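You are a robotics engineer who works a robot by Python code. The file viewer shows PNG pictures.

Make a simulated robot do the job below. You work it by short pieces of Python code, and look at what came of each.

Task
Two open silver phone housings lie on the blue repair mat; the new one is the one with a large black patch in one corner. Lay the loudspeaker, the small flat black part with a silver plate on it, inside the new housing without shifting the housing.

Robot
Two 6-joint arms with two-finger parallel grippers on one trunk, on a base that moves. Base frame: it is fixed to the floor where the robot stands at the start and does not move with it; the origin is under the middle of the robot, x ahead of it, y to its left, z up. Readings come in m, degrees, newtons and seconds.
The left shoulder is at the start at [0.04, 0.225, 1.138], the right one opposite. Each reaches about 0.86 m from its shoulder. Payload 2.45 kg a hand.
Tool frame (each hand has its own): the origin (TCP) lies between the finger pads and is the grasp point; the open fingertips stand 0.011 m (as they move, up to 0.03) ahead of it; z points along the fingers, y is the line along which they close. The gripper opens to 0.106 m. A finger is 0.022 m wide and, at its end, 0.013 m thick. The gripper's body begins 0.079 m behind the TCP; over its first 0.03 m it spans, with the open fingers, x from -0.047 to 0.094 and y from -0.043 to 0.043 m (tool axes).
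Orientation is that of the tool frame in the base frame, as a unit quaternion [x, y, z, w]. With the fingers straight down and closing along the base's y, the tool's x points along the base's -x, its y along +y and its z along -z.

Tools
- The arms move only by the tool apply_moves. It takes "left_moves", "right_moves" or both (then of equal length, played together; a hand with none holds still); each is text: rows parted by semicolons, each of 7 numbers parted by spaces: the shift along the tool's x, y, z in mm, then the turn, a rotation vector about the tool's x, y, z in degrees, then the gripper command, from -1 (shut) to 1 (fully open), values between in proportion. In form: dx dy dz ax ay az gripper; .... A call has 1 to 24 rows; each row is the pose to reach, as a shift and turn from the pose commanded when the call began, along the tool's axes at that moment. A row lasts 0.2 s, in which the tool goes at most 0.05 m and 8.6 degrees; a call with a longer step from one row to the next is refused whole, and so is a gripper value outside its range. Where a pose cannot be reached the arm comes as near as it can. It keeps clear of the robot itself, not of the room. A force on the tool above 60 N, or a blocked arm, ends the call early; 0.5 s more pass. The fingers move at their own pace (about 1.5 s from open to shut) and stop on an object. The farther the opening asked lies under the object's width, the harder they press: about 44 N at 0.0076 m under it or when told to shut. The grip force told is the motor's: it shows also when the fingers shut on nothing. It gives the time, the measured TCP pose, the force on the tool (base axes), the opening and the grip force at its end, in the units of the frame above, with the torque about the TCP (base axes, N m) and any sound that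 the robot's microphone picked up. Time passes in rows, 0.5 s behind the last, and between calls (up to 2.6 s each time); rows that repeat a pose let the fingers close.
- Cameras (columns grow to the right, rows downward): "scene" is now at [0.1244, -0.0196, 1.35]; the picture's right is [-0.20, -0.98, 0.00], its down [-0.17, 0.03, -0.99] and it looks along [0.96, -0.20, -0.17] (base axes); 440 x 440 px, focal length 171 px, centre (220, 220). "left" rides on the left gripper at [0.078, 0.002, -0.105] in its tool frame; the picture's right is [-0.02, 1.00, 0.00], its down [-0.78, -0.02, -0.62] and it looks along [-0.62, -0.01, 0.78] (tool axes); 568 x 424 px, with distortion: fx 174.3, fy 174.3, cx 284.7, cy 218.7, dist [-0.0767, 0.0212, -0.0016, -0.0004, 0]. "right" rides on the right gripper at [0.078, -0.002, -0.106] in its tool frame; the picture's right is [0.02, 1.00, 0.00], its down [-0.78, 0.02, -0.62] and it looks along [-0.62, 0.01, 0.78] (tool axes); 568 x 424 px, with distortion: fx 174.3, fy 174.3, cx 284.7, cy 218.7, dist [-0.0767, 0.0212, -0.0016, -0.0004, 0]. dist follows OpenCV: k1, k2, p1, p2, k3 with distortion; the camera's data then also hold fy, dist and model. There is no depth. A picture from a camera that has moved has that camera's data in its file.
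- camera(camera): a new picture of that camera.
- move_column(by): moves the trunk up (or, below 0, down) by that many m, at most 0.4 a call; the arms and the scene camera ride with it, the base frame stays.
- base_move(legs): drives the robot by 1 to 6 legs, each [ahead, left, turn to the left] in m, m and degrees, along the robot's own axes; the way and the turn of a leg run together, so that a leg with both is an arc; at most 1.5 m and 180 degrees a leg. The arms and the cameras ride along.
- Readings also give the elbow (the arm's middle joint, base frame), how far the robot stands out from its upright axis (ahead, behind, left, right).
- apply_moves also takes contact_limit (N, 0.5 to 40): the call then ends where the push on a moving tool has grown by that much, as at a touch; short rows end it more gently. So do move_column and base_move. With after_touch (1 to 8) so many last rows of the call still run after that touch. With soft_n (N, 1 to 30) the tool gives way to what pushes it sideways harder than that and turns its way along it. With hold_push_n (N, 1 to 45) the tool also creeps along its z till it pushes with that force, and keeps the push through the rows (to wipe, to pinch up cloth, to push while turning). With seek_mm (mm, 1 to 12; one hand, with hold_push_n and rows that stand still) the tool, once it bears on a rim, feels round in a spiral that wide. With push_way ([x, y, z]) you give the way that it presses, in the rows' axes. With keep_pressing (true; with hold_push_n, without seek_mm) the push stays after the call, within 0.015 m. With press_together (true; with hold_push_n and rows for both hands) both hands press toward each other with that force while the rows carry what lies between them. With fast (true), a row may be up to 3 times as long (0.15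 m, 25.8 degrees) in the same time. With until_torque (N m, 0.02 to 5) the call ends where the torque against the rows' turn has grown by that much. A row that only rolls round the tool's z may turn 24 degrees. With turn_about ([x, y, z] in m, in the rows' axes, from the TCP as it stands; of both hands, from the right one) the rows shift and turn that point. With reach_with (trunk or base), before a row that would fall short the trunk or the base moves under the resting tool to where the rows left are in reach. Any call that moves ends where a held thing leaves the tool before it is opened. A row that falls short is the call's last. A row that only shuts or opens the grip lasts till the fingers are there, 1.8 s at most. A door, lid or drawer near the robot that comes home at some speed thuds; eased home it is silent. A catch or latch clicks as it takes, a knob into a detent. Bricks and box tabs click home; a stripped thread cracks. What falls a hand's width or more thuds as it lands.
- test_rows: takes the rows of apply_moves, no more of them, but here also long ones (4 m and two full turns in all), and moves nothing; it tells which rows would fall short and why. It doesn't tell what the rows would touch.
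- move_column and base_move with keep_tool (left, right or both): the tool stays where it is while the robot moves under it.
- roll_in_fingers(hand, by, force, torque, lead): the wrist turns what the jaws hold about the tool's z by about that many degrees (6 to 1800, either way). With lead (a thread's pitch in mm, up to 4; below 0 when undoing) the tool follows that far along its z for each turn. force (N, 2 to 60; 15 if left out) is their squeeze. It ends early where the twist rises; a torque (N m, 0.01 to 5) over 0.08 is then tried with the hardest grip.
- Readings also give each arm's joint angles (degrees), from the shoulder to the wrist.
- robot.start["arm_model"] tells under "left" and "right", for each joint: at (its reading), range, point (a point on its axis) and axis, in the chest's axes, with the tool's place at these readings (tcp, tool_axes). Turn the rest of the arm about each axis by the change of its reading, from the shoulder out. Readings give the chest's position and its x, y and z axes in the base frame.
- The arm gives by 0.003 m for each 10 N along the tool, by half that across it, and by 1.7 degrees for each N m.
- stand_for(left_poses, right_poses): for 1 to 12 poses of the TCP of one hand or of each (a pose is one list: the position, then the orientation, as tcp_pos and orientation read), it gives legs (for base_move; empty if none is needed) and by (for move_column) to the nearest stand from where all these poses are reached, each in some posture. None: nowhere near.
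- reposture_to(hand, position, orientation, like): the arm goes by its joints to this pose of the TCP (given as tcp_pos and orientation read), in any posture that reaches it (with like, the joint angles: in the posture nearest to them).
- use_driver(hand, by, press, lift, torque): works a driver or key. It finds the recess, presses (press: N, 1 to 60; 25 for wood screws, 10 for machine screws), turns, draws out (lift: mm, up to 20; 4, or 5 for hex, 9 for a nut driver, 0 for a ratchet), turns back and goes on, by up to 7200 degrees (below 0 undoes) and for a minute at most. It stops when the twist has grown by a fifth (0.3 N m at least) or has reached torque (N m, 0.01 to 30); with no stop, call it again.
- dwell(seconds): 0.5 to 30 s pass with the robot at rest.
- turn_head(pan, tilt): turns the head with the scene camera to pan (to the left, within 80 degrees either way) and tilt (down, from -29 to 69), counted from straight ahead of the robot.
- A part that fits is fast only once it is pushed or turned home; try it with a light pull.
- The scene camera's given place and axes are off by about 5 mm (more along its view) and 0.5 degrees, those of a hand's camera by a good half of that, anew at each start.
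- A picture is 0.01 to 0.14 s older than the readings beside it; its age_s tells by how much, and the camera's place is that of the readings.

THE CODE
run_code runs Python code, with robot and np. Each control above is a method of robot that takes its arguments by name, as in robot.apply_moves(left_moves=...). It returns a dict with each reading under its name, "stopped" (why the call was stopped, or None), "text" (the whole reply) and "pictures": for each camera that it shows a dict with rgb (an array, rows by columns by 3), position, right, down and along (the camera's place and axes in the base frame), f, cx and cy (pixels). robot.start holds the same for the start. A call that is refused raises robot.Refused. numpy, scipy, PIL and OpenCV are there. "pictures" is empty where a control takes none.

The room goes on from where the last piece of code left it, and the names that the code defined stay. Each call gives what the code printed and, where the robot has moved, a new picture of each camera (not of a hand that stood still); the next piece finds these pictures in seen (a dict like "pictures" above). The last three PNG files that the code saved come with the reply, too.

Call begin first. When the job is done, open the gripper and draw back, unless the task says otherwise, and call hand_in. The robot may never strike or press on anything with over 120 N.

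Request:
begin()

```text
The code runs in /workdir/runs/start0.
time_s: 0.0
left_tcp_pos: [0.4794, 0.2283, 0.8481]
left_orientation: [0.001, 1.0, 0.0, 0.0]
left_contact_force: [-0.3, -0.7, -0.3]
left_ft_torque: [0.0, -0.03, 0.03]
left_finger_gap: 0.1061
left_grip_force: 0.0
left_joint angles: [131.0, 0.6, 0.0, 103.0, -0.9, -28.0, 0.3]
left_elbow: [0.306, 0.23, 1.3269]
right_tcp_pos: [0.5113, -0.2248, 0.8259]
right_orientation: [0.0, 1.0, -0.001, 0.0]
right_contact_force: [-0.4, 0.6, 0.7]
right_ft_torque: [0.0, -0.01, 0.02]
right_finger_gap: 0.1057
right_grip_force: 0.1
right_joint angles: [124.6, 0.0, 0.0, 93.7, 0.0, -30.8, 0.0]
right_elbow: [0.3248, -0.2244, 1.2967]
trunk travel left (down, up): [-0.25, 0.255]
robot x, y, heading: [0.0031, 0.0036, 0.2]
stands out: [0.559, 0.352, 0.39, 0.388]
chest position: [0.0003, 0.0011, 1.1372]
chest axes: [[1.0, 0.0, 0.0], [0.0, 1.0, 0.0], [0.0, 0.0, 1.0]]
head pan, tilt: [-11.8, 9.8]
at 0 s; pictures: scene, right, left
```

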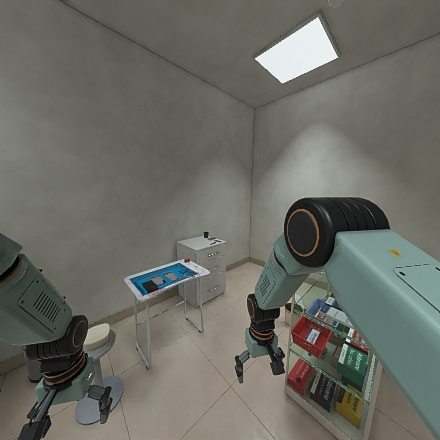

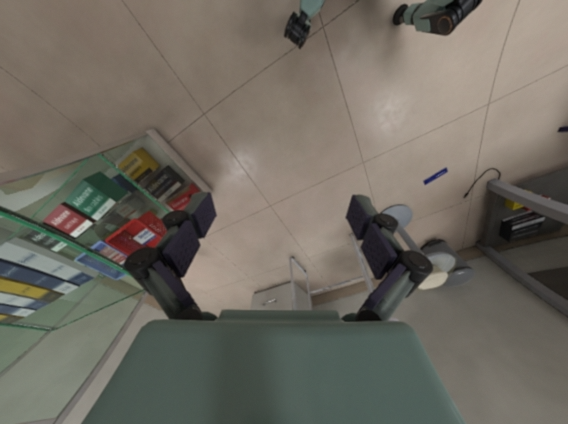

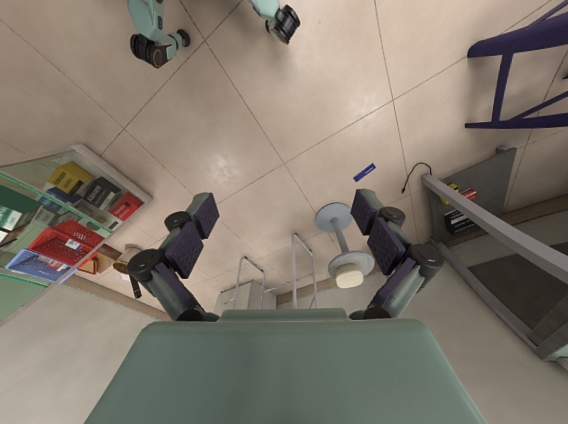

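```python
import numpy as np, cv2
from PIL import Image
s=robot.start
print(s.keys())
for k,v in s['pictures'].items():
    print(k,{a:b for a,b in v.items() if a!='rgb'})
print(s['arm_model'])
im=s['pictures']['scene']['rgb']
Image.fromarray(im[200:420,60:280]).resize((1100,1100),Image.LANCZOS).save('a.png')
```

```text
dict_keys(['stopped', 'text', 'time_s', 'left_tcp_pos', 'left_orientation', 'left_contact_force', 'left_ft_torque', 'left_finger_gap', 'left_grip_force', 'left_joint angles', 'left_elbow', 'right_tcp_pos', 'right_orientation', 'right_contact_force', 'right_ft_torque', 'right_finger_gap', 'right_grip_force', 'right_joint angles', 'right_elbow', 'trunk travel left (down, up)', 'robot x, y, heading', 'stands out', 'chest position', 'chest axes', 'head pan, tilt', 'pictures', 'arm_model'])
scene {'position': array([ 0.1244, -0.0196,  1.35  ]), 'right': array([-0.2037, -0.979 ,  0.    ]), 'down': array([-0.1663,  0.0346, -0.9855]), 'along': array([ 0.9648, -0.2007, -0.1699]), 'f': 170.8, 'cx': 220.0, 'cy': 220.0, 'age_s': 0.033}
right {'position': array([ 0.4342, -0.2275,  0.9312]), 'right': array([-0.0204,  0.9998, -0.001 ]), 'down': array([0.7833, 0.0165, 0.6215]), 'along': array([ 0.6213,  0.0119, -0.7835]), 'f': 174.3, 'cx': 284.7, 'cy': 218.7, 'fy': 174.3, 'dist': array([-0.0767,  0.0212, -0.0016, -0.0004,  0.    ]), 'model': 'radial', 'age_s': 0.026}
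left {'position': array([0.4018, 0.2306, 0.9526]), 'right': array([ 2.200e-02,  9.998e-01, -5.000e-04]), 'down': array([ 0.7838, -0.0169,  0.6209]), 'along': array([ 0.6207, -0.0141, -0.784 ]), 'f': 174.3, 'cx': 284.7, 'cy': 218.7, 'fy': 174.3, 'dist': array([-0.0767,  0.0212, -0.0016, -0.0004,  0.    ]), 'model': 'radial', 'age_s': 0.032}
{'left': {'at': [131.04, 0.63, 0.0, 103.04, -0.85, -27.99, 0.27], 'range': [[-66.0, 170.0], [-23.0, 147.0], [0.0, 0.0], [2.0, 144.0], [-164.0, 164.0], [-115.0, 115.0], [-172.0, 172.0]], 'point': [[0.04, 0.155, 0.0], [0.04, 0.225, 0.0], [0.1136, 0.2261, 0.064], [0.3049, 0.2286, 0.1908], [0.3787, 0.2286, 0.116], [0.4792, 0.2281, -0.0731], [0.4792, 0.2281, -0.1281]], 'axis': [[0.0, -1.0, 0.0], [-0.6566, 0.0, 0.7542], [0.0, 0.0, 0.0], [-0.0083, 0.9999, -0.0072], [-0.4695, 0.0025, 0.883], [-0.0048, -1.0, 0.0002], [-0.0002, 0.0002, 1.0]], 'slides': [False, False, False, False, False, False, False], 'tcp': [0.4793, 0.2281, -0.2901], 'tool_axes': [[-1.0, 0.0001, -0.0002], [0.0001, 1.0, -0.0002], [0.0002, -0.0002, -1.0]]}, 'right': {'at': [124.55, 0.0, 0.0, 93.73, 0.0, -30.82, 0.0], 'range': [[-66.0, 170.0], [-23.0, 147.0], [0.0, 0.0], [2.0, 144.0], [-164.0, 164.0], [-115.0, 115.0], [-172.0, 172.0]], 'point': [[0.04, -0.155, 0.0], [0.04, -0.225, 0.0], [0.1204, -0.225, 0.0553], [0.3248, -0.225, 0.1597], [0.4022, -0.225, 0.0885], [0.5119, -0.225, -0.0954], [0.5119, -0.225, -0.1504]], 'axis': [[0.0, -1.0, 0.0], [0.5671, 0.0, -0.8236], [0.0, 0.0, 0.0], [0.0, 1.0, 0.0], [0.5124, 0.0, -0.8588], [0.0001, -1.0, 0.0], [0.0, 0.0, -1.0]], 'slides': [False, False, False, False, False, False, False], 'tcp': [0.5119, -0.225, -0.3124], 'tool_axes': [[-1.0, -0.0001, 0.0], [-0.0001, 1.0, 0.0], [0.0, 0.0, -1.0]]}}
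at 0 s; pictures: a.png
```

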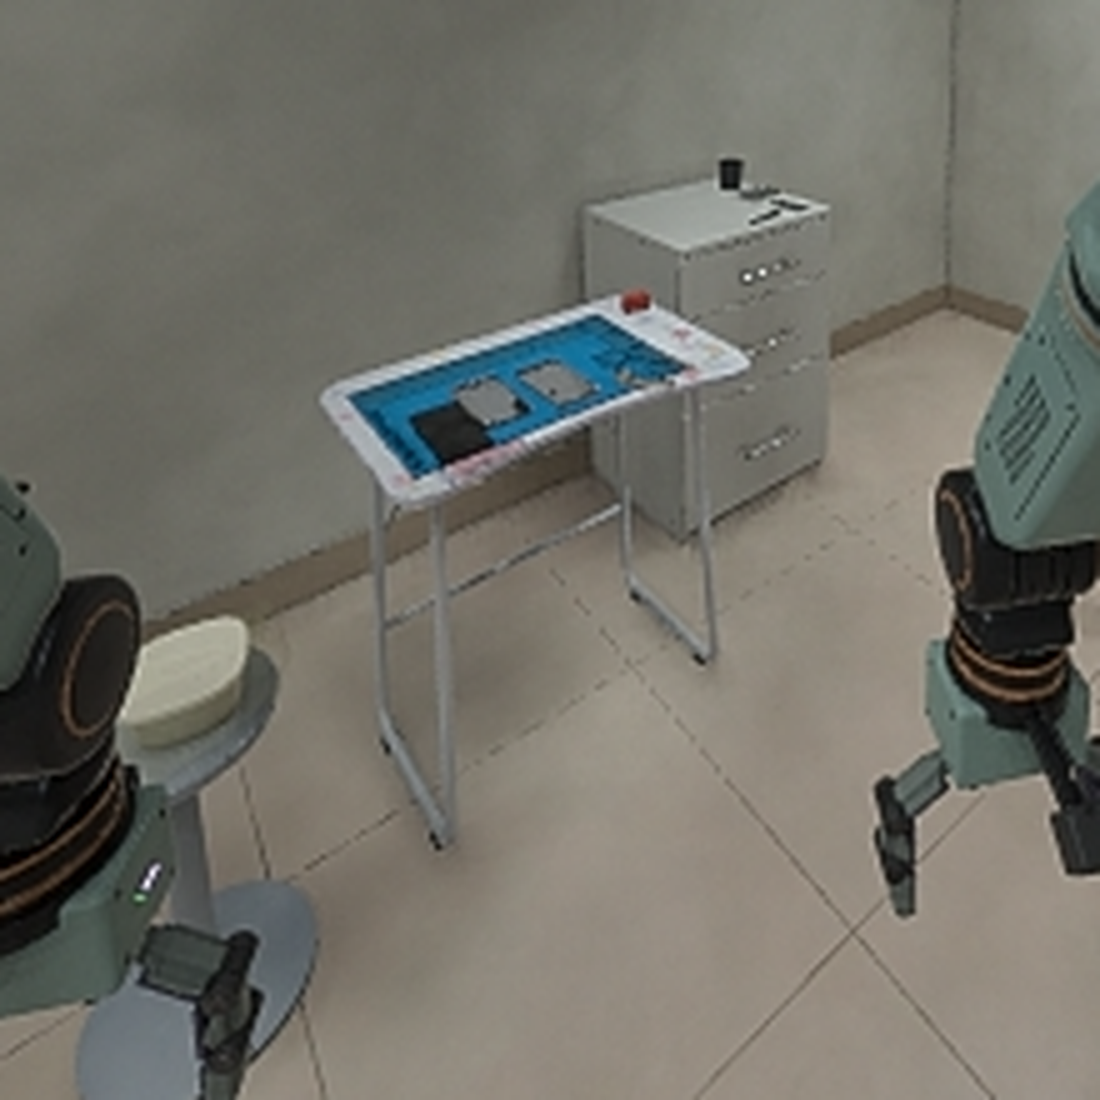

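```python
from scipy.spatial.transform import Rotation as R
def ray(p,u,v):
    if 'dist' in p:
        K=np.array([[p['f'],0,p['cx']],[0,p['fy'],p['cy']],[0,0,1]])
        x,y=cv2.undistortPointsIter(np.array([[[u,v]]],float),K,np.array(p['dist'],float),None,None,(3,100,1e-9))[0,0]
    else:
        x,y=(u-p['cx'])/p['f'],(v-p['cy'])/p['f']
    d=np.array(p['right'])*x+np.array(p['down'])*y+np.array(p['along'])
    return d/np.linalg.norm(d)
def hit(p,u,v,z):
    d=ray(p,u,v);o=np.array(p['position']);return o+d*(z-o[2])/d[2]
def proj(p,P):
    P=np.atleast_2d(P)-np.array(p['position'])
    C=np.c_[P@p['right'],P@p['down'],P@p['along']]
    K=np.array([[p['f'],0,p['cx']],[0,p.get('fy',p['f']),p['cy']],[0,0,1]])
    return cv2.projectPoints(C,np.zeros(3),np.zeros(3),K,np.array(p.get('dist',np.zeros(5)),float))[0][:,0]
np.set_printoptions(precision=4,suppress=True)
p=s['pictures']['scene']
for n,(u,v) in dict(nl=(440,848),nr=(700,663),fl=(385,752),fr=(635,600),stool=(195,1010),cab=(685,540)).items():
    print(n,hit(p,60+u/5,200+v/5,0))
for z in (0.65,0.7,0.75):
  print(z,[hit(p,60+u/5,200+v/5,z) for u,v in [(395,505),(755,365),(625,290),(315,395)]])
ims=[]
for pan,tilt in [(50,35),(0,40),(-50,35)]:
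    robot.turn_head(pan=pan,tilt=tilt)
    ims.append(robot.camera(camera='scene')['pictures']['scene'])
Image.fromarray(np.hstack([i['rgb'] for i in ims])).resize((1980,660),Image.LANCZOS).save('a.png')
```

```text
nl [1.307 0.297 0.   ]
nr [ 1.5723 -0.1238  0.    ]
fl [1.4957 0.4217 0.    ]
fr [ 1.7634 -0.0039  0.    ]
stool [1.1556 0.5666 0.    ]
cab [ 1.9304 -0.1213  0.    ]
0.65 [array([1.2037, 0.288 , 0.65  ]), array([ 1.484 , -0.2232,  0.65  ]), array([ 1.8684, -0.0059,  0.65  ]), array([1.5277, 0.4841, 0.65  ])]
0.7 [array([1.1266, 0.266 , 0.7   ]), array([ 1.3869, -0.2087,  0.7   ]), array([ 1.7438, -0.0069,  0.7   ]), array([1.4274, 0.4482, 0.7   ])]
0.75 [array([1.0495, 0.244 , 0.75  ]), array([ 1.2897, -0.1941,  0.75  ]), array([ 1.6192, -0.0079,  0.75  ]), array([1.3272, 0.4122, 0.75  ])]
at 5 s; pictures: scene, a.png
```

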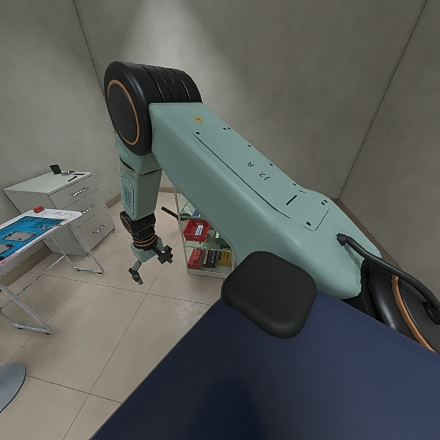

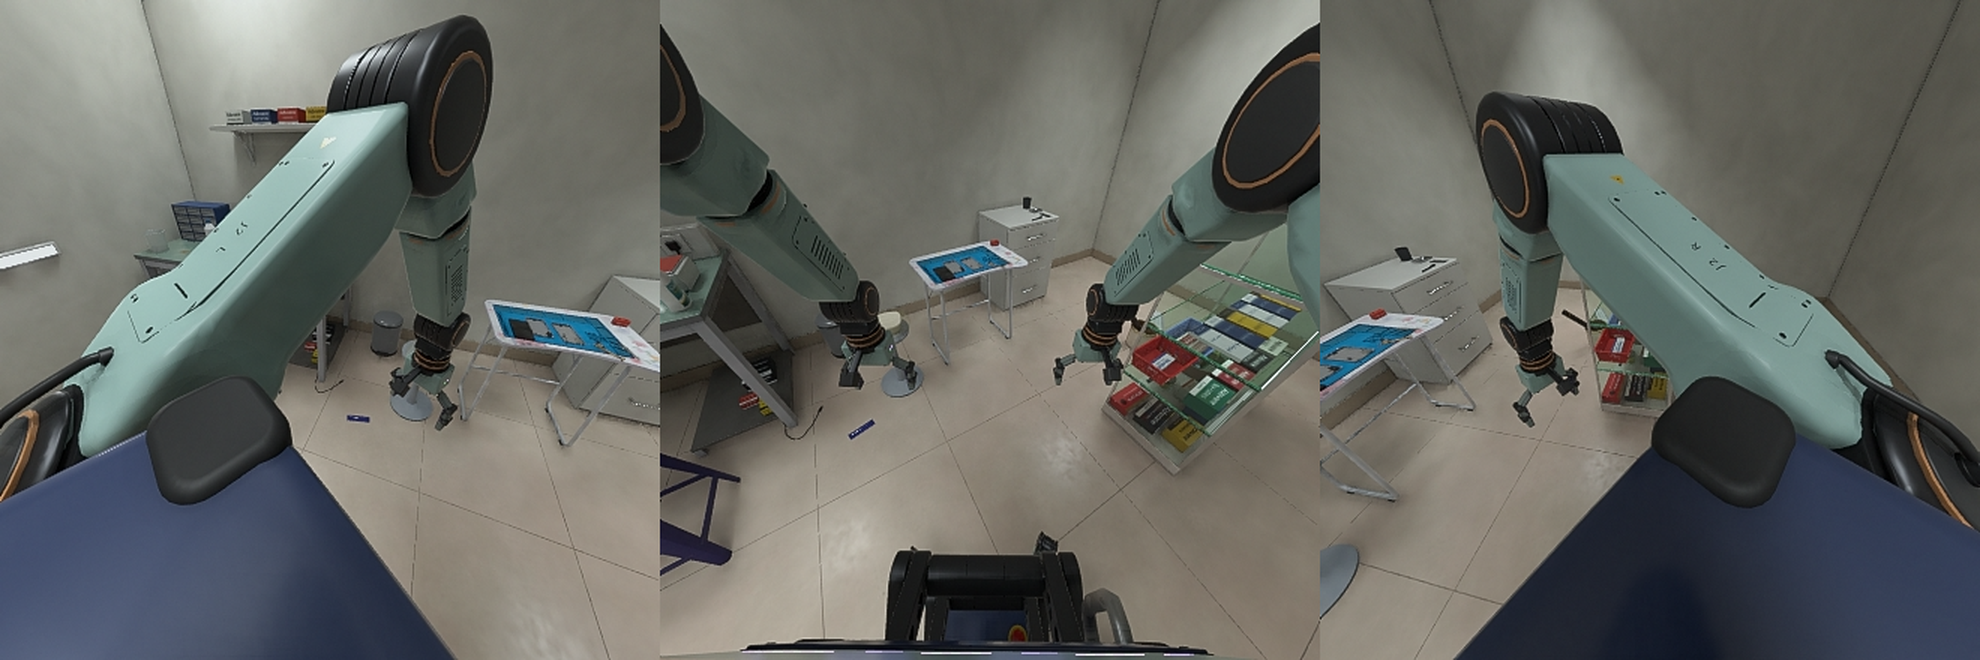

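```python
p=ims[1]
for n,(u,v) in dict(c1=(1103,410),c2=(1175,476),stool=(903,385),tnl=(947,366),tnr=(1008,338),bench=(793,428),purple=(730,555),mybase=(1047,540)).items():
    print(n,hit(p,(u-660)/1.5,v/1.5,0))
p=s['pictures']['right']
for n,(u,v) in dict(c1=(152,128),c2=(213,190),mybase=(297,42)).items():
    print(n,hit(p,u,v,0))
p=s['pictures']['left']
for n,(u,v) in dict(c1=(78,146),c2=(152,197),mybase=(285,38)).items():
    print(n,hit(p,u,v,0))
Image.fromarray(ims[1]['rgb']).resize((1320,1320),Image.LANCZOS).save('a.png')
```

```text
c1 [ 0.9529 -0.6509  0.    ]
c2 [ 0.6006 -0.8705  0.    ]
stool [1.1316 0.5471 0.    ]
tnl [1.291  0.2908 0.    ]
tnr [ 1.5755 -0.1376  0.    ]
bench [0.8424 1.0688 0.    ]
purple [0.3185 1.0032 0.    ]
mybase [ 0.3638 -0.2278  0.    ]
c1 [ 0.6079 -0.8902  0.    ]
c2 [ 0.9586 -0.6558  0.    ]
mybase [ 0.2925 -0.1829  0.    ]
c1 [ 0.622  -0.9177  0.    ]
c2 [ 0.9562 -0.6567  0.    ]
mybase [0.2456 0.235  0.    ]
at 5 s; pictures: a.png
```

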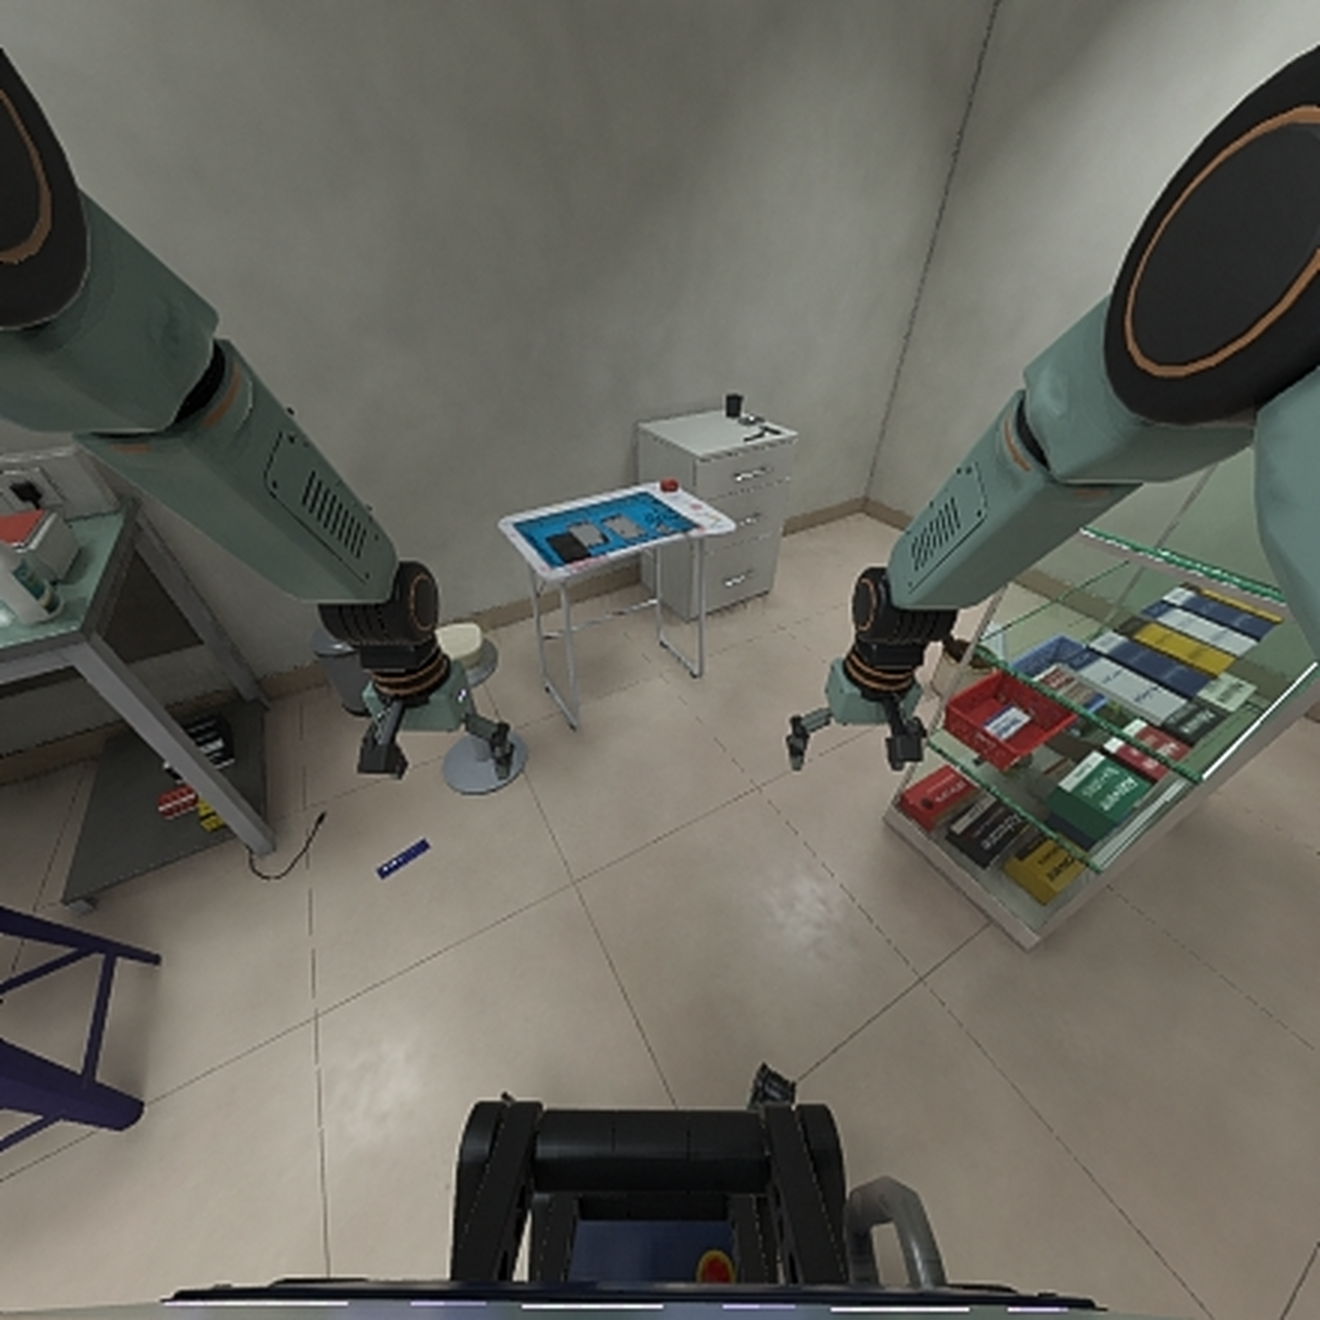

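```python
robot.turn_head(pan=0,tilt=40)
r=robot.base_move(legs=[[0,0,32.3],[0.35,-0.5,0],[0.2,0,0]])
print(r['text'])
```

```text
time_s: 20.7
left_tcp_pos: [1.0138, 0.3325, 0.8478]
left_orientation: [-0.281, 0.96, 0.001, 0.0]
left_contact_force: [0.5, 0.5, -0.2]
left_ft_torque: [-0.03, 0.01, 0.0]
left_finger_gap: 0.1061
left_grip_force: 0.0
left_joint angles: [131.1, 0.6, 0.0, 103.0, -0.9, -28.0, 0.3]
left_elbow: [0.8668, 0.2385, 1.3291]
right_tcp_pos: [1.2875, -0.0312, 0.8255]
right_orientation: [-0.281, 0.96, -0.001, 0.0]
right_contact_force: [0.4, 0.2, -0.4]
right_ft_torque: [0.01, 0.0, -0.03]
right_finger_gap: 0.1057
right_grip_force: 0.1
right_joint angles: [124.6, 0.0, 0.0, 93.8, 0.0, -30.8, 0.0]
right_elbow: [1.1287, -0.1346, 1.299]
trunk travel left (down, up): [-0.25, 0.255]
robot x, y, heading: [0.7361, -0.1144, 32.8]
stands out: [0.559, 0.34, 0.389, 0.39]
chest position: [0.7342, -0.1177, 1.1372]
chest axes: [[0.8414, 0.5404, -0.0005], [-0.5404, 0.8414, -0.0005], [0.0001, 0.0007, 1.0]]
head pan, tilt: [0.1, 40.1]
at 21 s; pictures: scene, right, left
```

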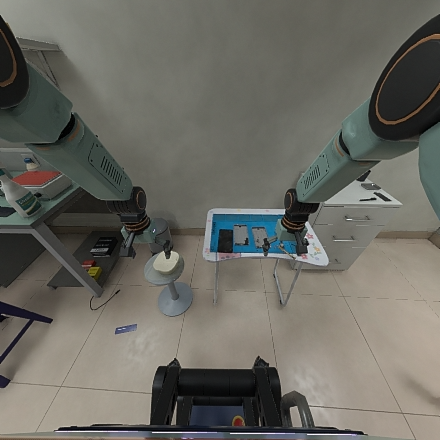

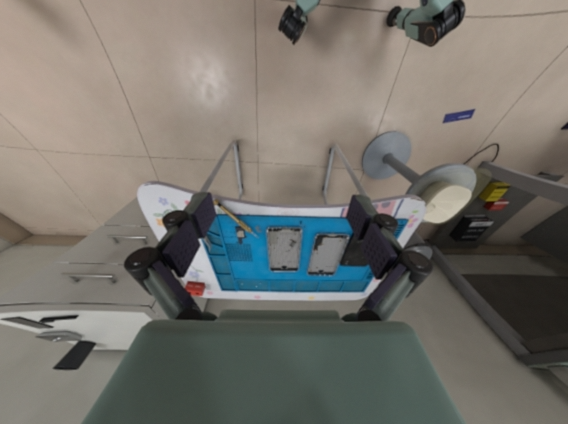

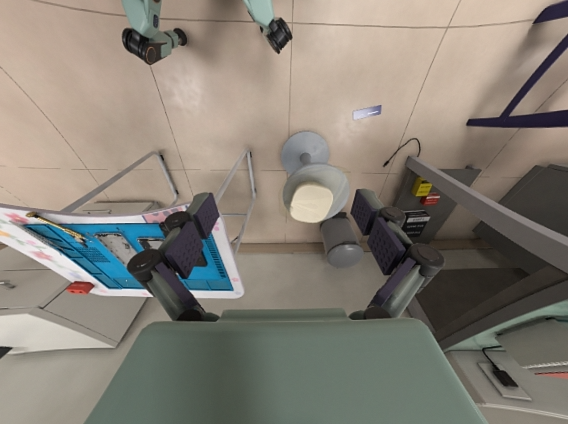

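```python
def tri(obs):
    A=np.zeros((3,3));b=np.zeros(3)
    for p,u,v in obs:
        d=ray(p,u,v);M=np.eye(3)-np.outer(d,d);A+=M;b+=M@np.array(p['position'])
    X=np.linalg.solve(A,b)
    return X,[np.round(proj(p,X)[0]-[u,v],1) for p,u,v in obs]
def crop(p,x0,y0,x1,y1,k,name='a.png'):
    Image.fromarray(p['rgb'][y0:y1,x0:x1]).resize(((x1-x0)*k,(y1-y0)*k),Image.BICUBIC).save(name)
V0=dict(seen)
crop(seen['right'],130,170,430,320,5,'a.png')
crop(seen['left'],0,180,260,320,5,'b.png')
crop(seen['scene'],195,195,335,275,9,'c.png')
print(tri([(seen['right'],195,288),(seen['left'],80,287)]))
```

```text
(array([ 1.7681, -0.0306,  0.663 ]), [array([ 0.1, -0.4]), array([-0.2,  0.4])])
at 21 s; pictures: a.png, b.png, c.png
```

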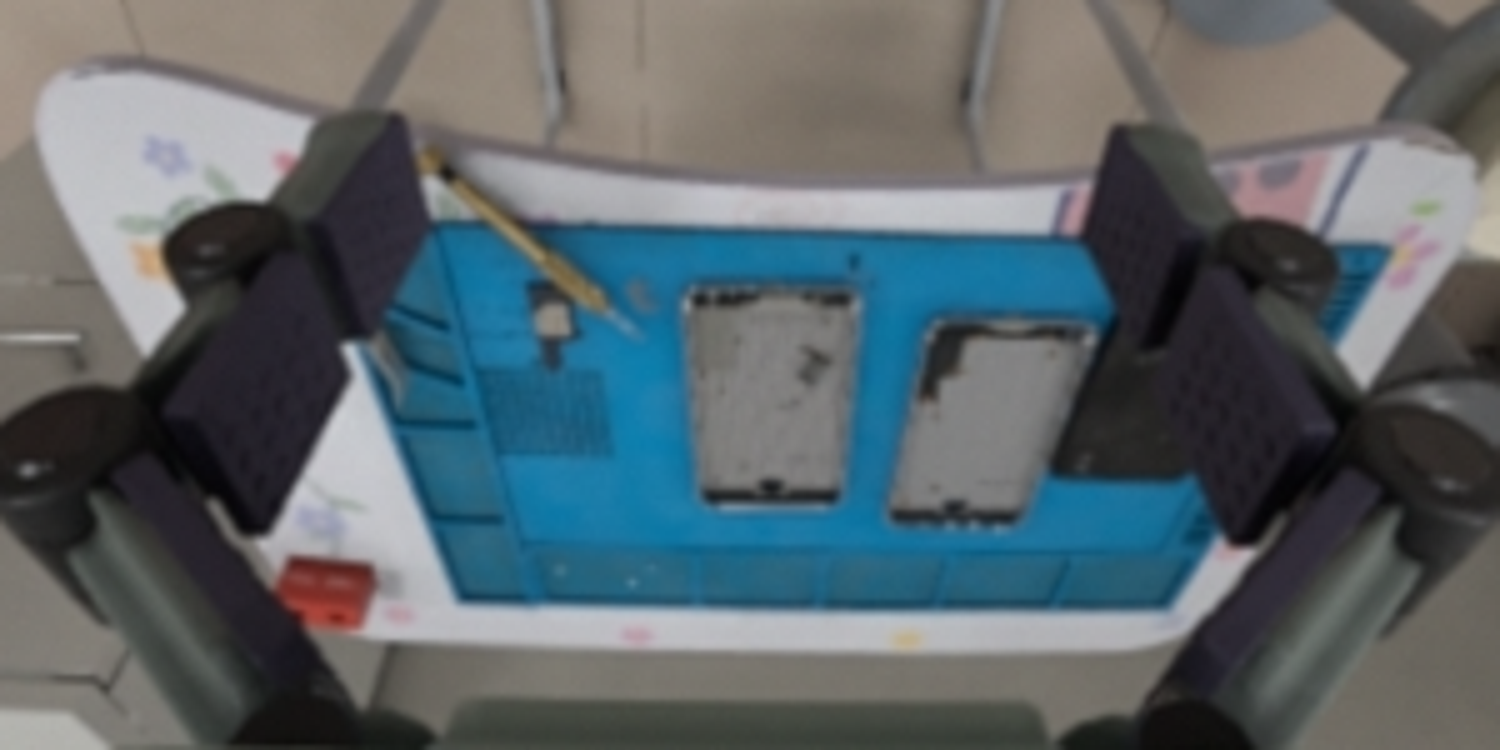

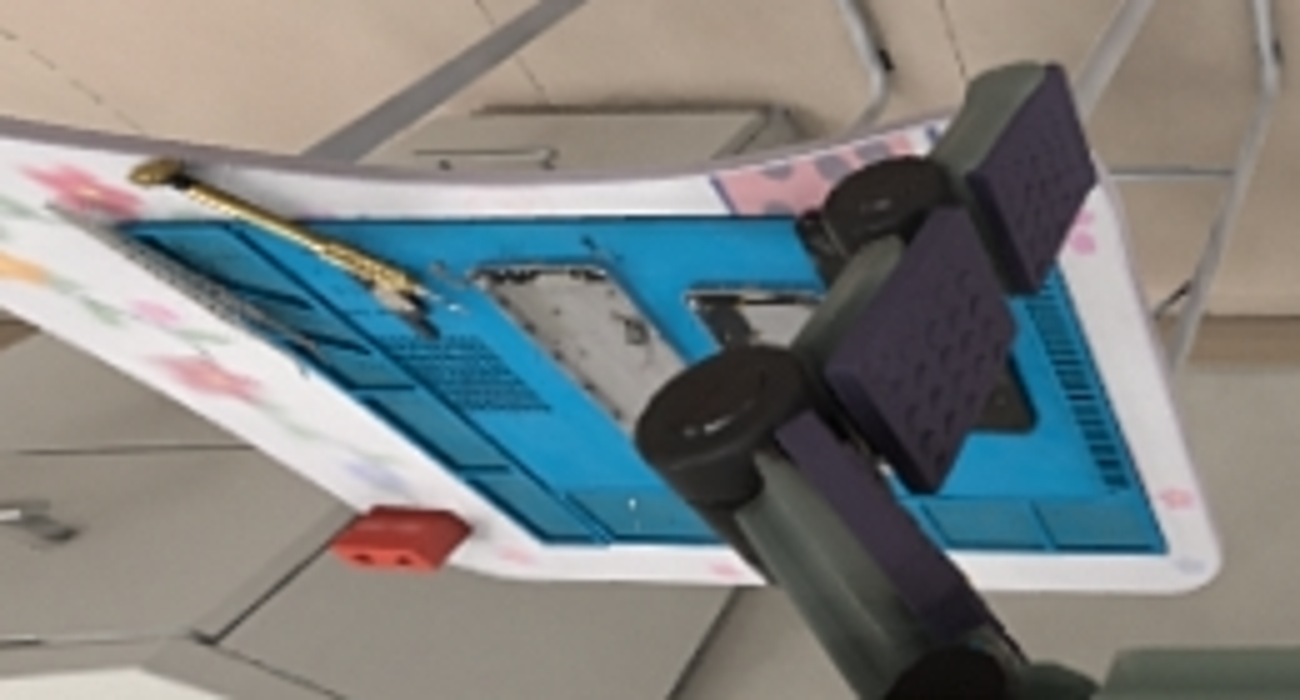

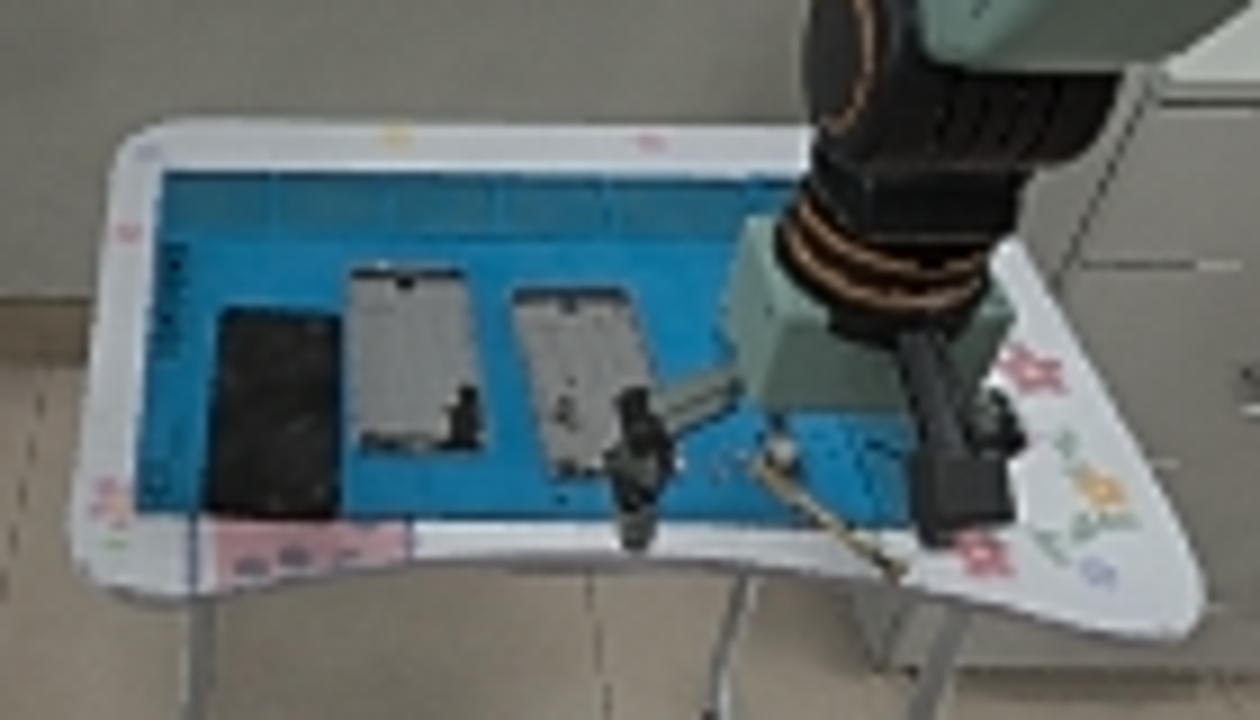

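```python
TH=np.radians(32.7)
A=np.array([np.cos(TH),np.sin(TH),0]);L=np.array([-np.sin(TH),np.cos(TH),0]);Z=np.array([0,0,1.])
T=np.c_[A,L,Z]   # table axes in base
def tt(P): return np.asarray(P)@T
def bb(P): return T@np.asarray(P,float)
pr,pl=V0['right'],V0['left']
def cr(u,v): return (pr,130+(u+.5)/5-.5,170+(v+.5)/5-.5)
def cl(u,v): return (pl,0+(u+.5)/5-.5,180+(v+.5)/5-.5)
for n,a,b in [('matfarR',(455,602),(540,543)),('matfarL',(1170,607),(1167,552)),('screw',(633,580),(632,503)),('drv end',(430,160),(150,172)),('plate',(553,320),(395,297))]:
    X,e=tri([cr(*a),cl(*b)]);print(n,tt(X),e)
for n,a in dict(spk=(553,320),h1=(930,320),h2=(1100,322),h3=(1030,525),h4=(890,522),edge=(800,185)).items():
    print(n,tt(hit(*cr(*a),0.65)))
print(tt([0.7361,-0.1144,0]))
p=V0['scene'];print('stool',tt(hit(p,175,298,0)),tt(hit(p,175,317,0)),tt(hit(p,193,298,0)),'legs',tt(hit(p,215,303,0)),tt(hit(p,283,305,0)))
```

```text
matfarR [ 1.4997 -0.9124  0.6511] [array([ 0. , -0.3]), array([-0.1,  0.3])]
matfarL [ 1.5051 -0.4552  0.6468] [array([-0. , -0.3]), array([-0. ,  0.3])]
screw [ 1.4353 -0.7927  0.6639] [array([ 0.2, -2.3]), array([-0.6,  2. ])]
drv end [ 1.1672 -0.8499  0.6549] [array([-0. , -0.6]), array([0.1, 0.5])]
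plate [ 1.2523 -0.8151  0.6514] [array([ 0. , -0.6]), array([-0. ,  0.5])]
spk [ 1.2554 -0.8158  0.65  ]
h1 [ 1.2512 -0.6483  0.65  ]
h2 [ 1.251  -0.5712  0.65  ]
h3 [ 1.4087 -0.5694  0.65  ]
h4 [ 1.4062 -0.6493  0.65  ]
edge [ 1.1802 -0.7089  0.65  ]
[ 0.5576 -0.4939  0.    ]
stool [ 1.2859 -0.1508  0.    ] [ 1.151  -0.1782  0.    ] [ 1.2862 -0.2886  0.    ] legs [ 1.2489 -0.458   0.    ] [ 1.2353 -0.9635  0.    ]
at 21 s; pictures: none, as the robot has not moved
```

```python
r=robot.base_move(legs=[[0.18,-0.02,0]])
print(r['text'])
last=r
def pose(r,h): return np.array(r[h+'_tcp_pos']),R.from_quat(r[h+'_orientation'])
def ori(yaw=0,pitch=0,roll=0):
    # fingers down, tool x toward robot; yaw about up; pitch>0 : fingers point back toward robot (camera looks more straight down)
    M=np.c_[-A,L,-Z]
    return R.from_rotvec(Z*np.radians(yaw))*R.from_matrix(M)*R.from_euler('y',pitch,degrees=True)*R.from_euler('x',roll,degrees=True)
CMD={}
def rows_to(h,P,Q,g,step=0.025,astep=5,hold=1,frm=None):
    p0,q0=frm if frm is not None else pose(last,h)
    d=q0.inv().apply(P-p0);w=(q0.inv()*Q).as_rotvec(degrees=True)
    n=int(max(1,np.ceil(np.linalg.norm(d)/step),np.ceil(np.linalg.norm(w)/astep)))
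    n=min(n,24-hold)
    rows=[np.r_[d*1000*i/n,w*i/n,g] for i in list(range(1,n+1))+[n]*hold]
    return ';'.join(' '.join('%.3f'%x for x in row) for row in rows)
def show(r,h='right'):
    p,q=pose(r,h)
    print('t',r['time_s'],'stop',r['stopped'],'tcp(table)',tt(p),'zaxis',tt(q.apply([0,0,1])),'yaxis',tt(q.apply([0,1,0])),'F',r[h+'_contact_force'],'gap',r[h+'_finger_gap'],'grip',r[h+'_grip_force'])
def go(h,Pt,Q,g,step=0.025,astep=5,hold=1,**kw):
    global last
    last=robot.apply_moves(**{h+'_moves':rows_to(h,bb(Pt),Q,g,step,astep,hold)},**kw)
    show(last,h);return last
print(robot.test_rows(right_moves=rows_to('right',bb([1.255,-0.816,0.66]),ori(),1,step=1,astep=100,hold=0))['text'])
print(robot.test_rows(right_moves=rows_to('right',bb([1.33,-0.61,0.66]),ori(),1,step=1,astep=100,hold=0))['text'])
show(last)
```

```text
time_s: 24.6
left_tcp_pos: [1.1787, 0.4155, 0.8471]
left_orientation: [-0.282, 0.959, 0.0, 0.0]
left_contact_force: [0.5, 0.4, -0.1]
left_ft_torque: [0.0, 0.02, 0.05]
left_finger_gap: 0.1061
left_grip_force: 0.1
left_joint angles: [131.1, 0.6, 0.0, 103.0, -0.9, -28.0, 0.3]
left_elbow: [1.0303, 0.3204, 1.3294]
right_tcp_pos: [1.4501, 0.0531, 0.826]
right_orientation: [-0.282, 0.959, -0.001, 0.0]
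right_contact_force: [0.6, -0.3, -0.4]
right_ft_torque: [-0.02, -0.01, -0.02]
right_finger_gap: 0.1057
right_grip_force: 0.1
right_joint angles: [124.6, 0.0, 0.0, 93.8, 0.0, -30.8, 0.0]
right_elbow: [1.2912, -0.046, 1.2976]
trunk travel left (down, up): [-0.25, 0.255]
robot x, y, heading: [0.9006, -0.033, 32.8]
stands out: [0.56, 0.337, 0.39, 0.389]
chest position: [0.8989, -0.0347, 1.1377]
chest axes: [[0.8409, 0.5412, -0.0012], [-0.5412, 0.8409, -0.0013], [0.0004, 0.0017, 1.0]]
head pan, tilt: [0.1, 40.1]
every row is in reach
every row is in reach
t 24.6 stop None tcp(table) [ 1.249  -0.7387  0.826 ] zaxis [-0.0006 -0.0019 -1.    ] yaxis [-0.0013  1.     -0.0019] F [0.6, -0.3, -0.4] gap 0.1057 grip 0.1
at 25 s; pictures: scene, right, left
```

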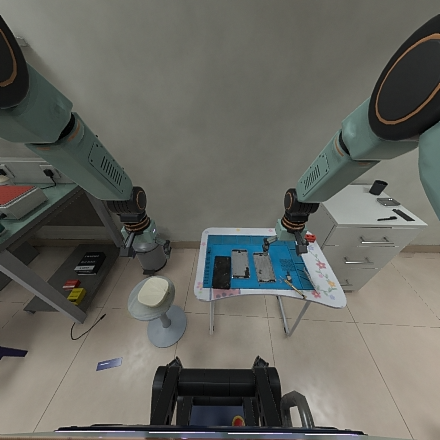

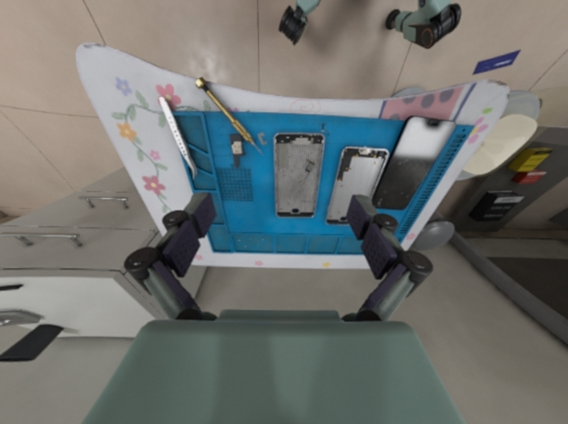

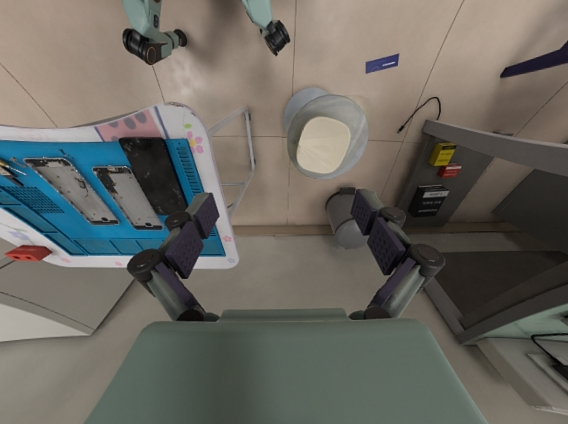

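```python
V1=dict(seen)
go('right',[1.27,-0.816,0.74],ori(),1)
V2=robot.camera(camera='right')['pictures']['right']
go('right',[1.28,-0.816,0.69],ori(),1)
V3=robot.camera(camera='right')['pictures']['right']
crop(V2,190,60,380,220,6,'a.png')
crop(V3,190,60,380,220,6,'b.png')
```

```text
t 26.2 stop None tcp(table) [ 1.2694 -0.8164  0.7408] zaxis [-0.0006 -0.0019 -1.    ] yaxis [-0.0013  1.     -0.0019] F [0.1, -0.4, 0.7] gap 0.1057 grip 0.0
t 27.2 stop None tcp(table) [ 1.2785 -0.8165  0.691 ] zaxis [-0.0025 -0.0014 -1.    ] yaxis [-0.0013  1.     -0.0014] F [-1.0, -0.2, -0.3] gap 0.1057 grip 0.1
at 27 s; pictures: scene, right, a.png, b.png
```

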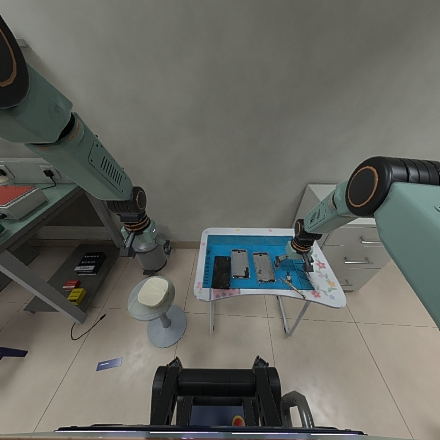

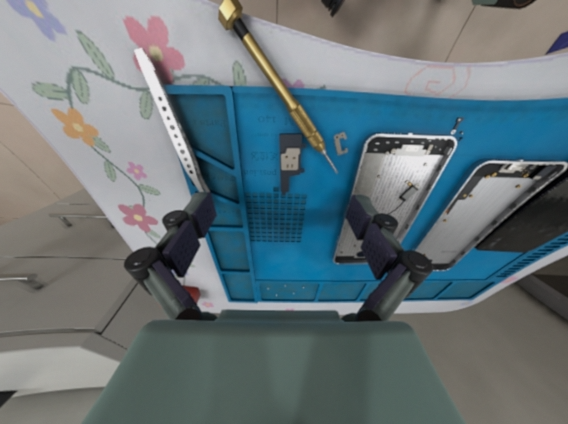

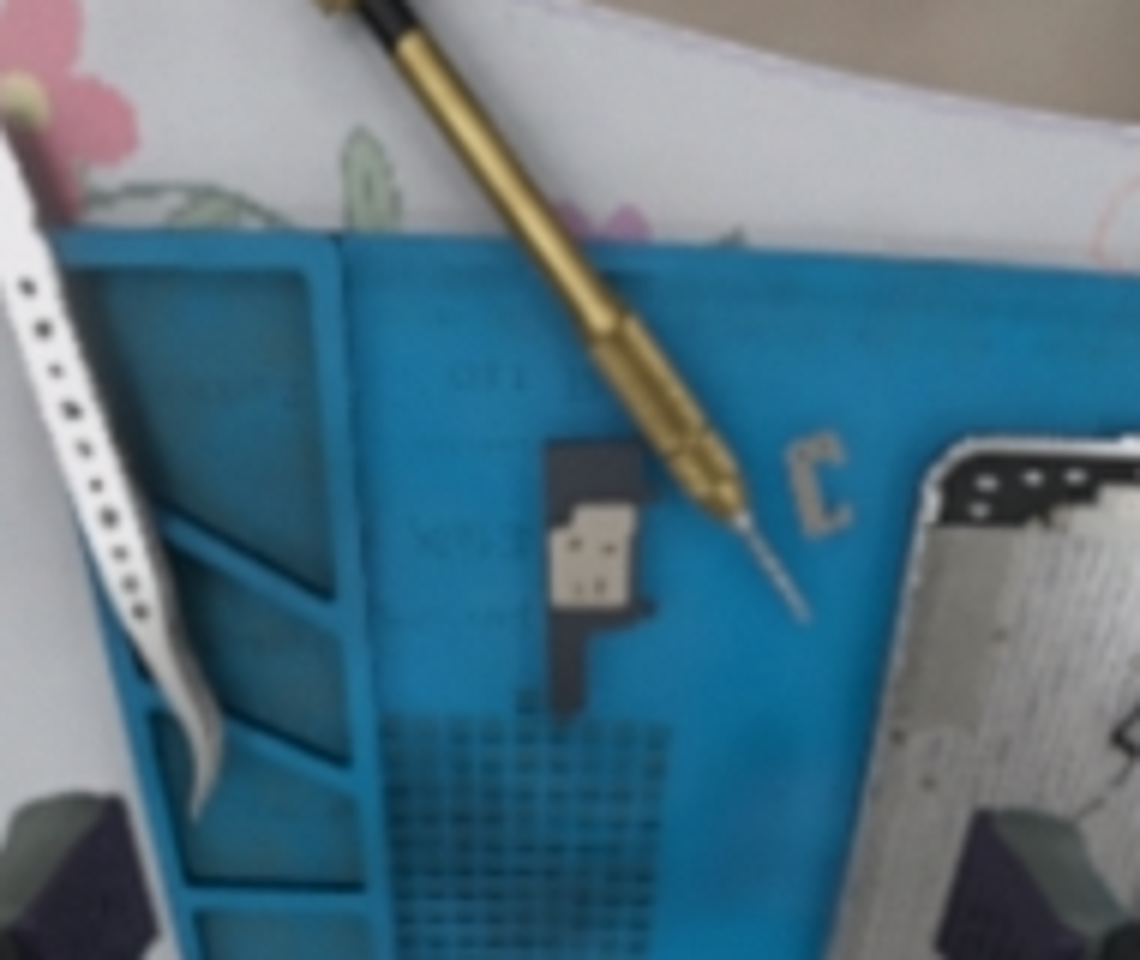

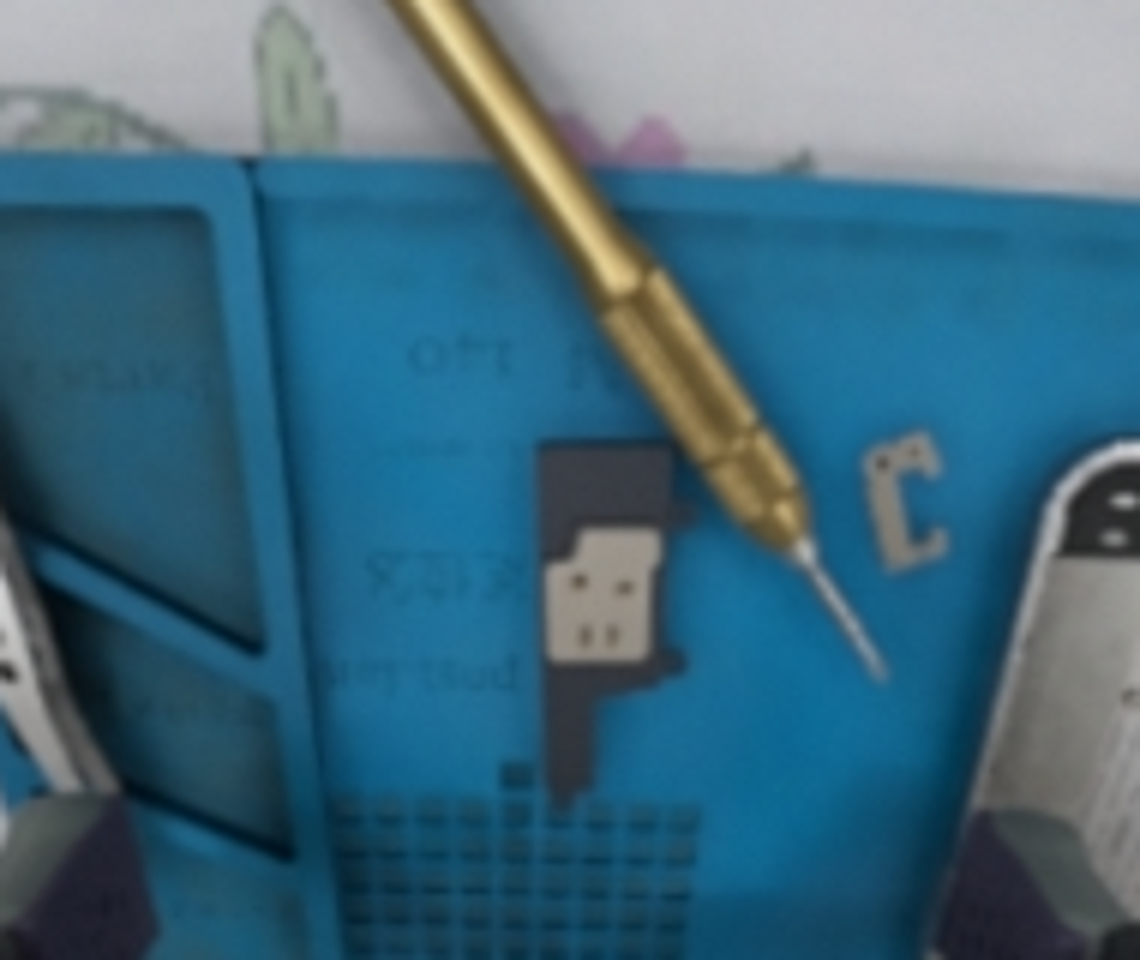

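```python
def ortho(p,a0,a1,l0,l1,z,res=0.0001,grid=0.01):
    # picture: up = +a, left = +l
    aa=np.arange(a1,a0,-res);ll=np.arange(l1,l0,-res)
    LL,AA=np.meshgrid(ll,aa)
    P=np.c_[AA.ravel(),LL.ravel(),np.full(AA.size,z)]@T.T-np.array(p['position'])
    x=P@p['right'];y=P@p['down'];w=P@p['along'];x/=w;y/=w
    if 'dist' in p:
        k1,k2,p1,p2,k3=p['dist'];r2=x*x+y*y;f=1+k1*r2+k2*r2*r2
        x,y=x*f+2*p1*x*y+p2*(r2+2*x*x),y*f+p1*(r2+2*y*y)+2*p2*x*y
    u=(x*p['f']+p['cx']).reshape(AA.shape).astype('f4');v=(y*p['f']+p['cy']).reshape(AA.shape).astype('f4')
    im=cv2.remap(np.ascontiguousarray(p['rgb']),u,v,cv2.INTER_CUBIC)
    if grid:
        for a in np.arange(np.ceil(a0/grid)*grid,a1,grid):
            j=int(round((a1-a)/res));cv2.putText(im,'%.3f'%a,(2,j-2),0,0.4,(255,255,0),1)
            for l in np.arange(np.ceil(l0/grid)*grid,l1,grid):
                i=int(round((l1-l)/res));cv2.drawMarker(im,(i,j),(255,255,0),0,6,1)
        for l in np.arange(np.ceil(l0/grid)*grid,l1,grid):
            i=int(round((l1-l)/res));cv2.putText(im,'%.3f'%l,(i-20,12),0,0.4,(255,255,0),1)
    return im
def cam(h='right'): return robot.camera(camera=h)['pictures'][h]
go('right',[1.30,-0.876,0.70],ori(),1);V4=cam()
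go('right',[1.30,-0.756,0.70],ori(),1);V5=cam()
go('right',[1.345,-0.816,0.70],ori(),1);V6=cam()
ims=[ortho(v,1.215,1.305,-0.85,-0.775,0.651,0.00015) for v in (V3,V2,V6,V4,V5,V1['right'])]
Image.fromarray(np.vstack([np.hstack(ims[:3]),np.hstack(ims[3:])])).save('a.png')
```

```text
t 28.3 stop None tcp(table) [ 1.3024 -0.8758  0.6981] zaxis [-0.0019  0.0006 -1.    ] yaxis [-0.0013  1.      0.0006] F [-0.2, 0.2, -0.4] gap 0.1057 grip 0.0
t 30.1 stop None tcp(table) [ 1.2988 -0.7569  0.7007] zaxis [ 0.0075  0.004  -1.    ] yaxis [0.0094 0.9999 0.0041] F [-0.3, 0.3, 0.4] gap 0.1057 grip 0.0
t 31.4 stop None tcp(table) [ 1.3449 -0.8145  0.6997] zaxis [-0.0038  0.0011 -1.    ] yaxis [-0.0013  1.      0.0011] F [-0.6, 0.2, 0.3] gap 0.1057 grip 0.0
at 31 s; pictures: scene, right, a.png
```

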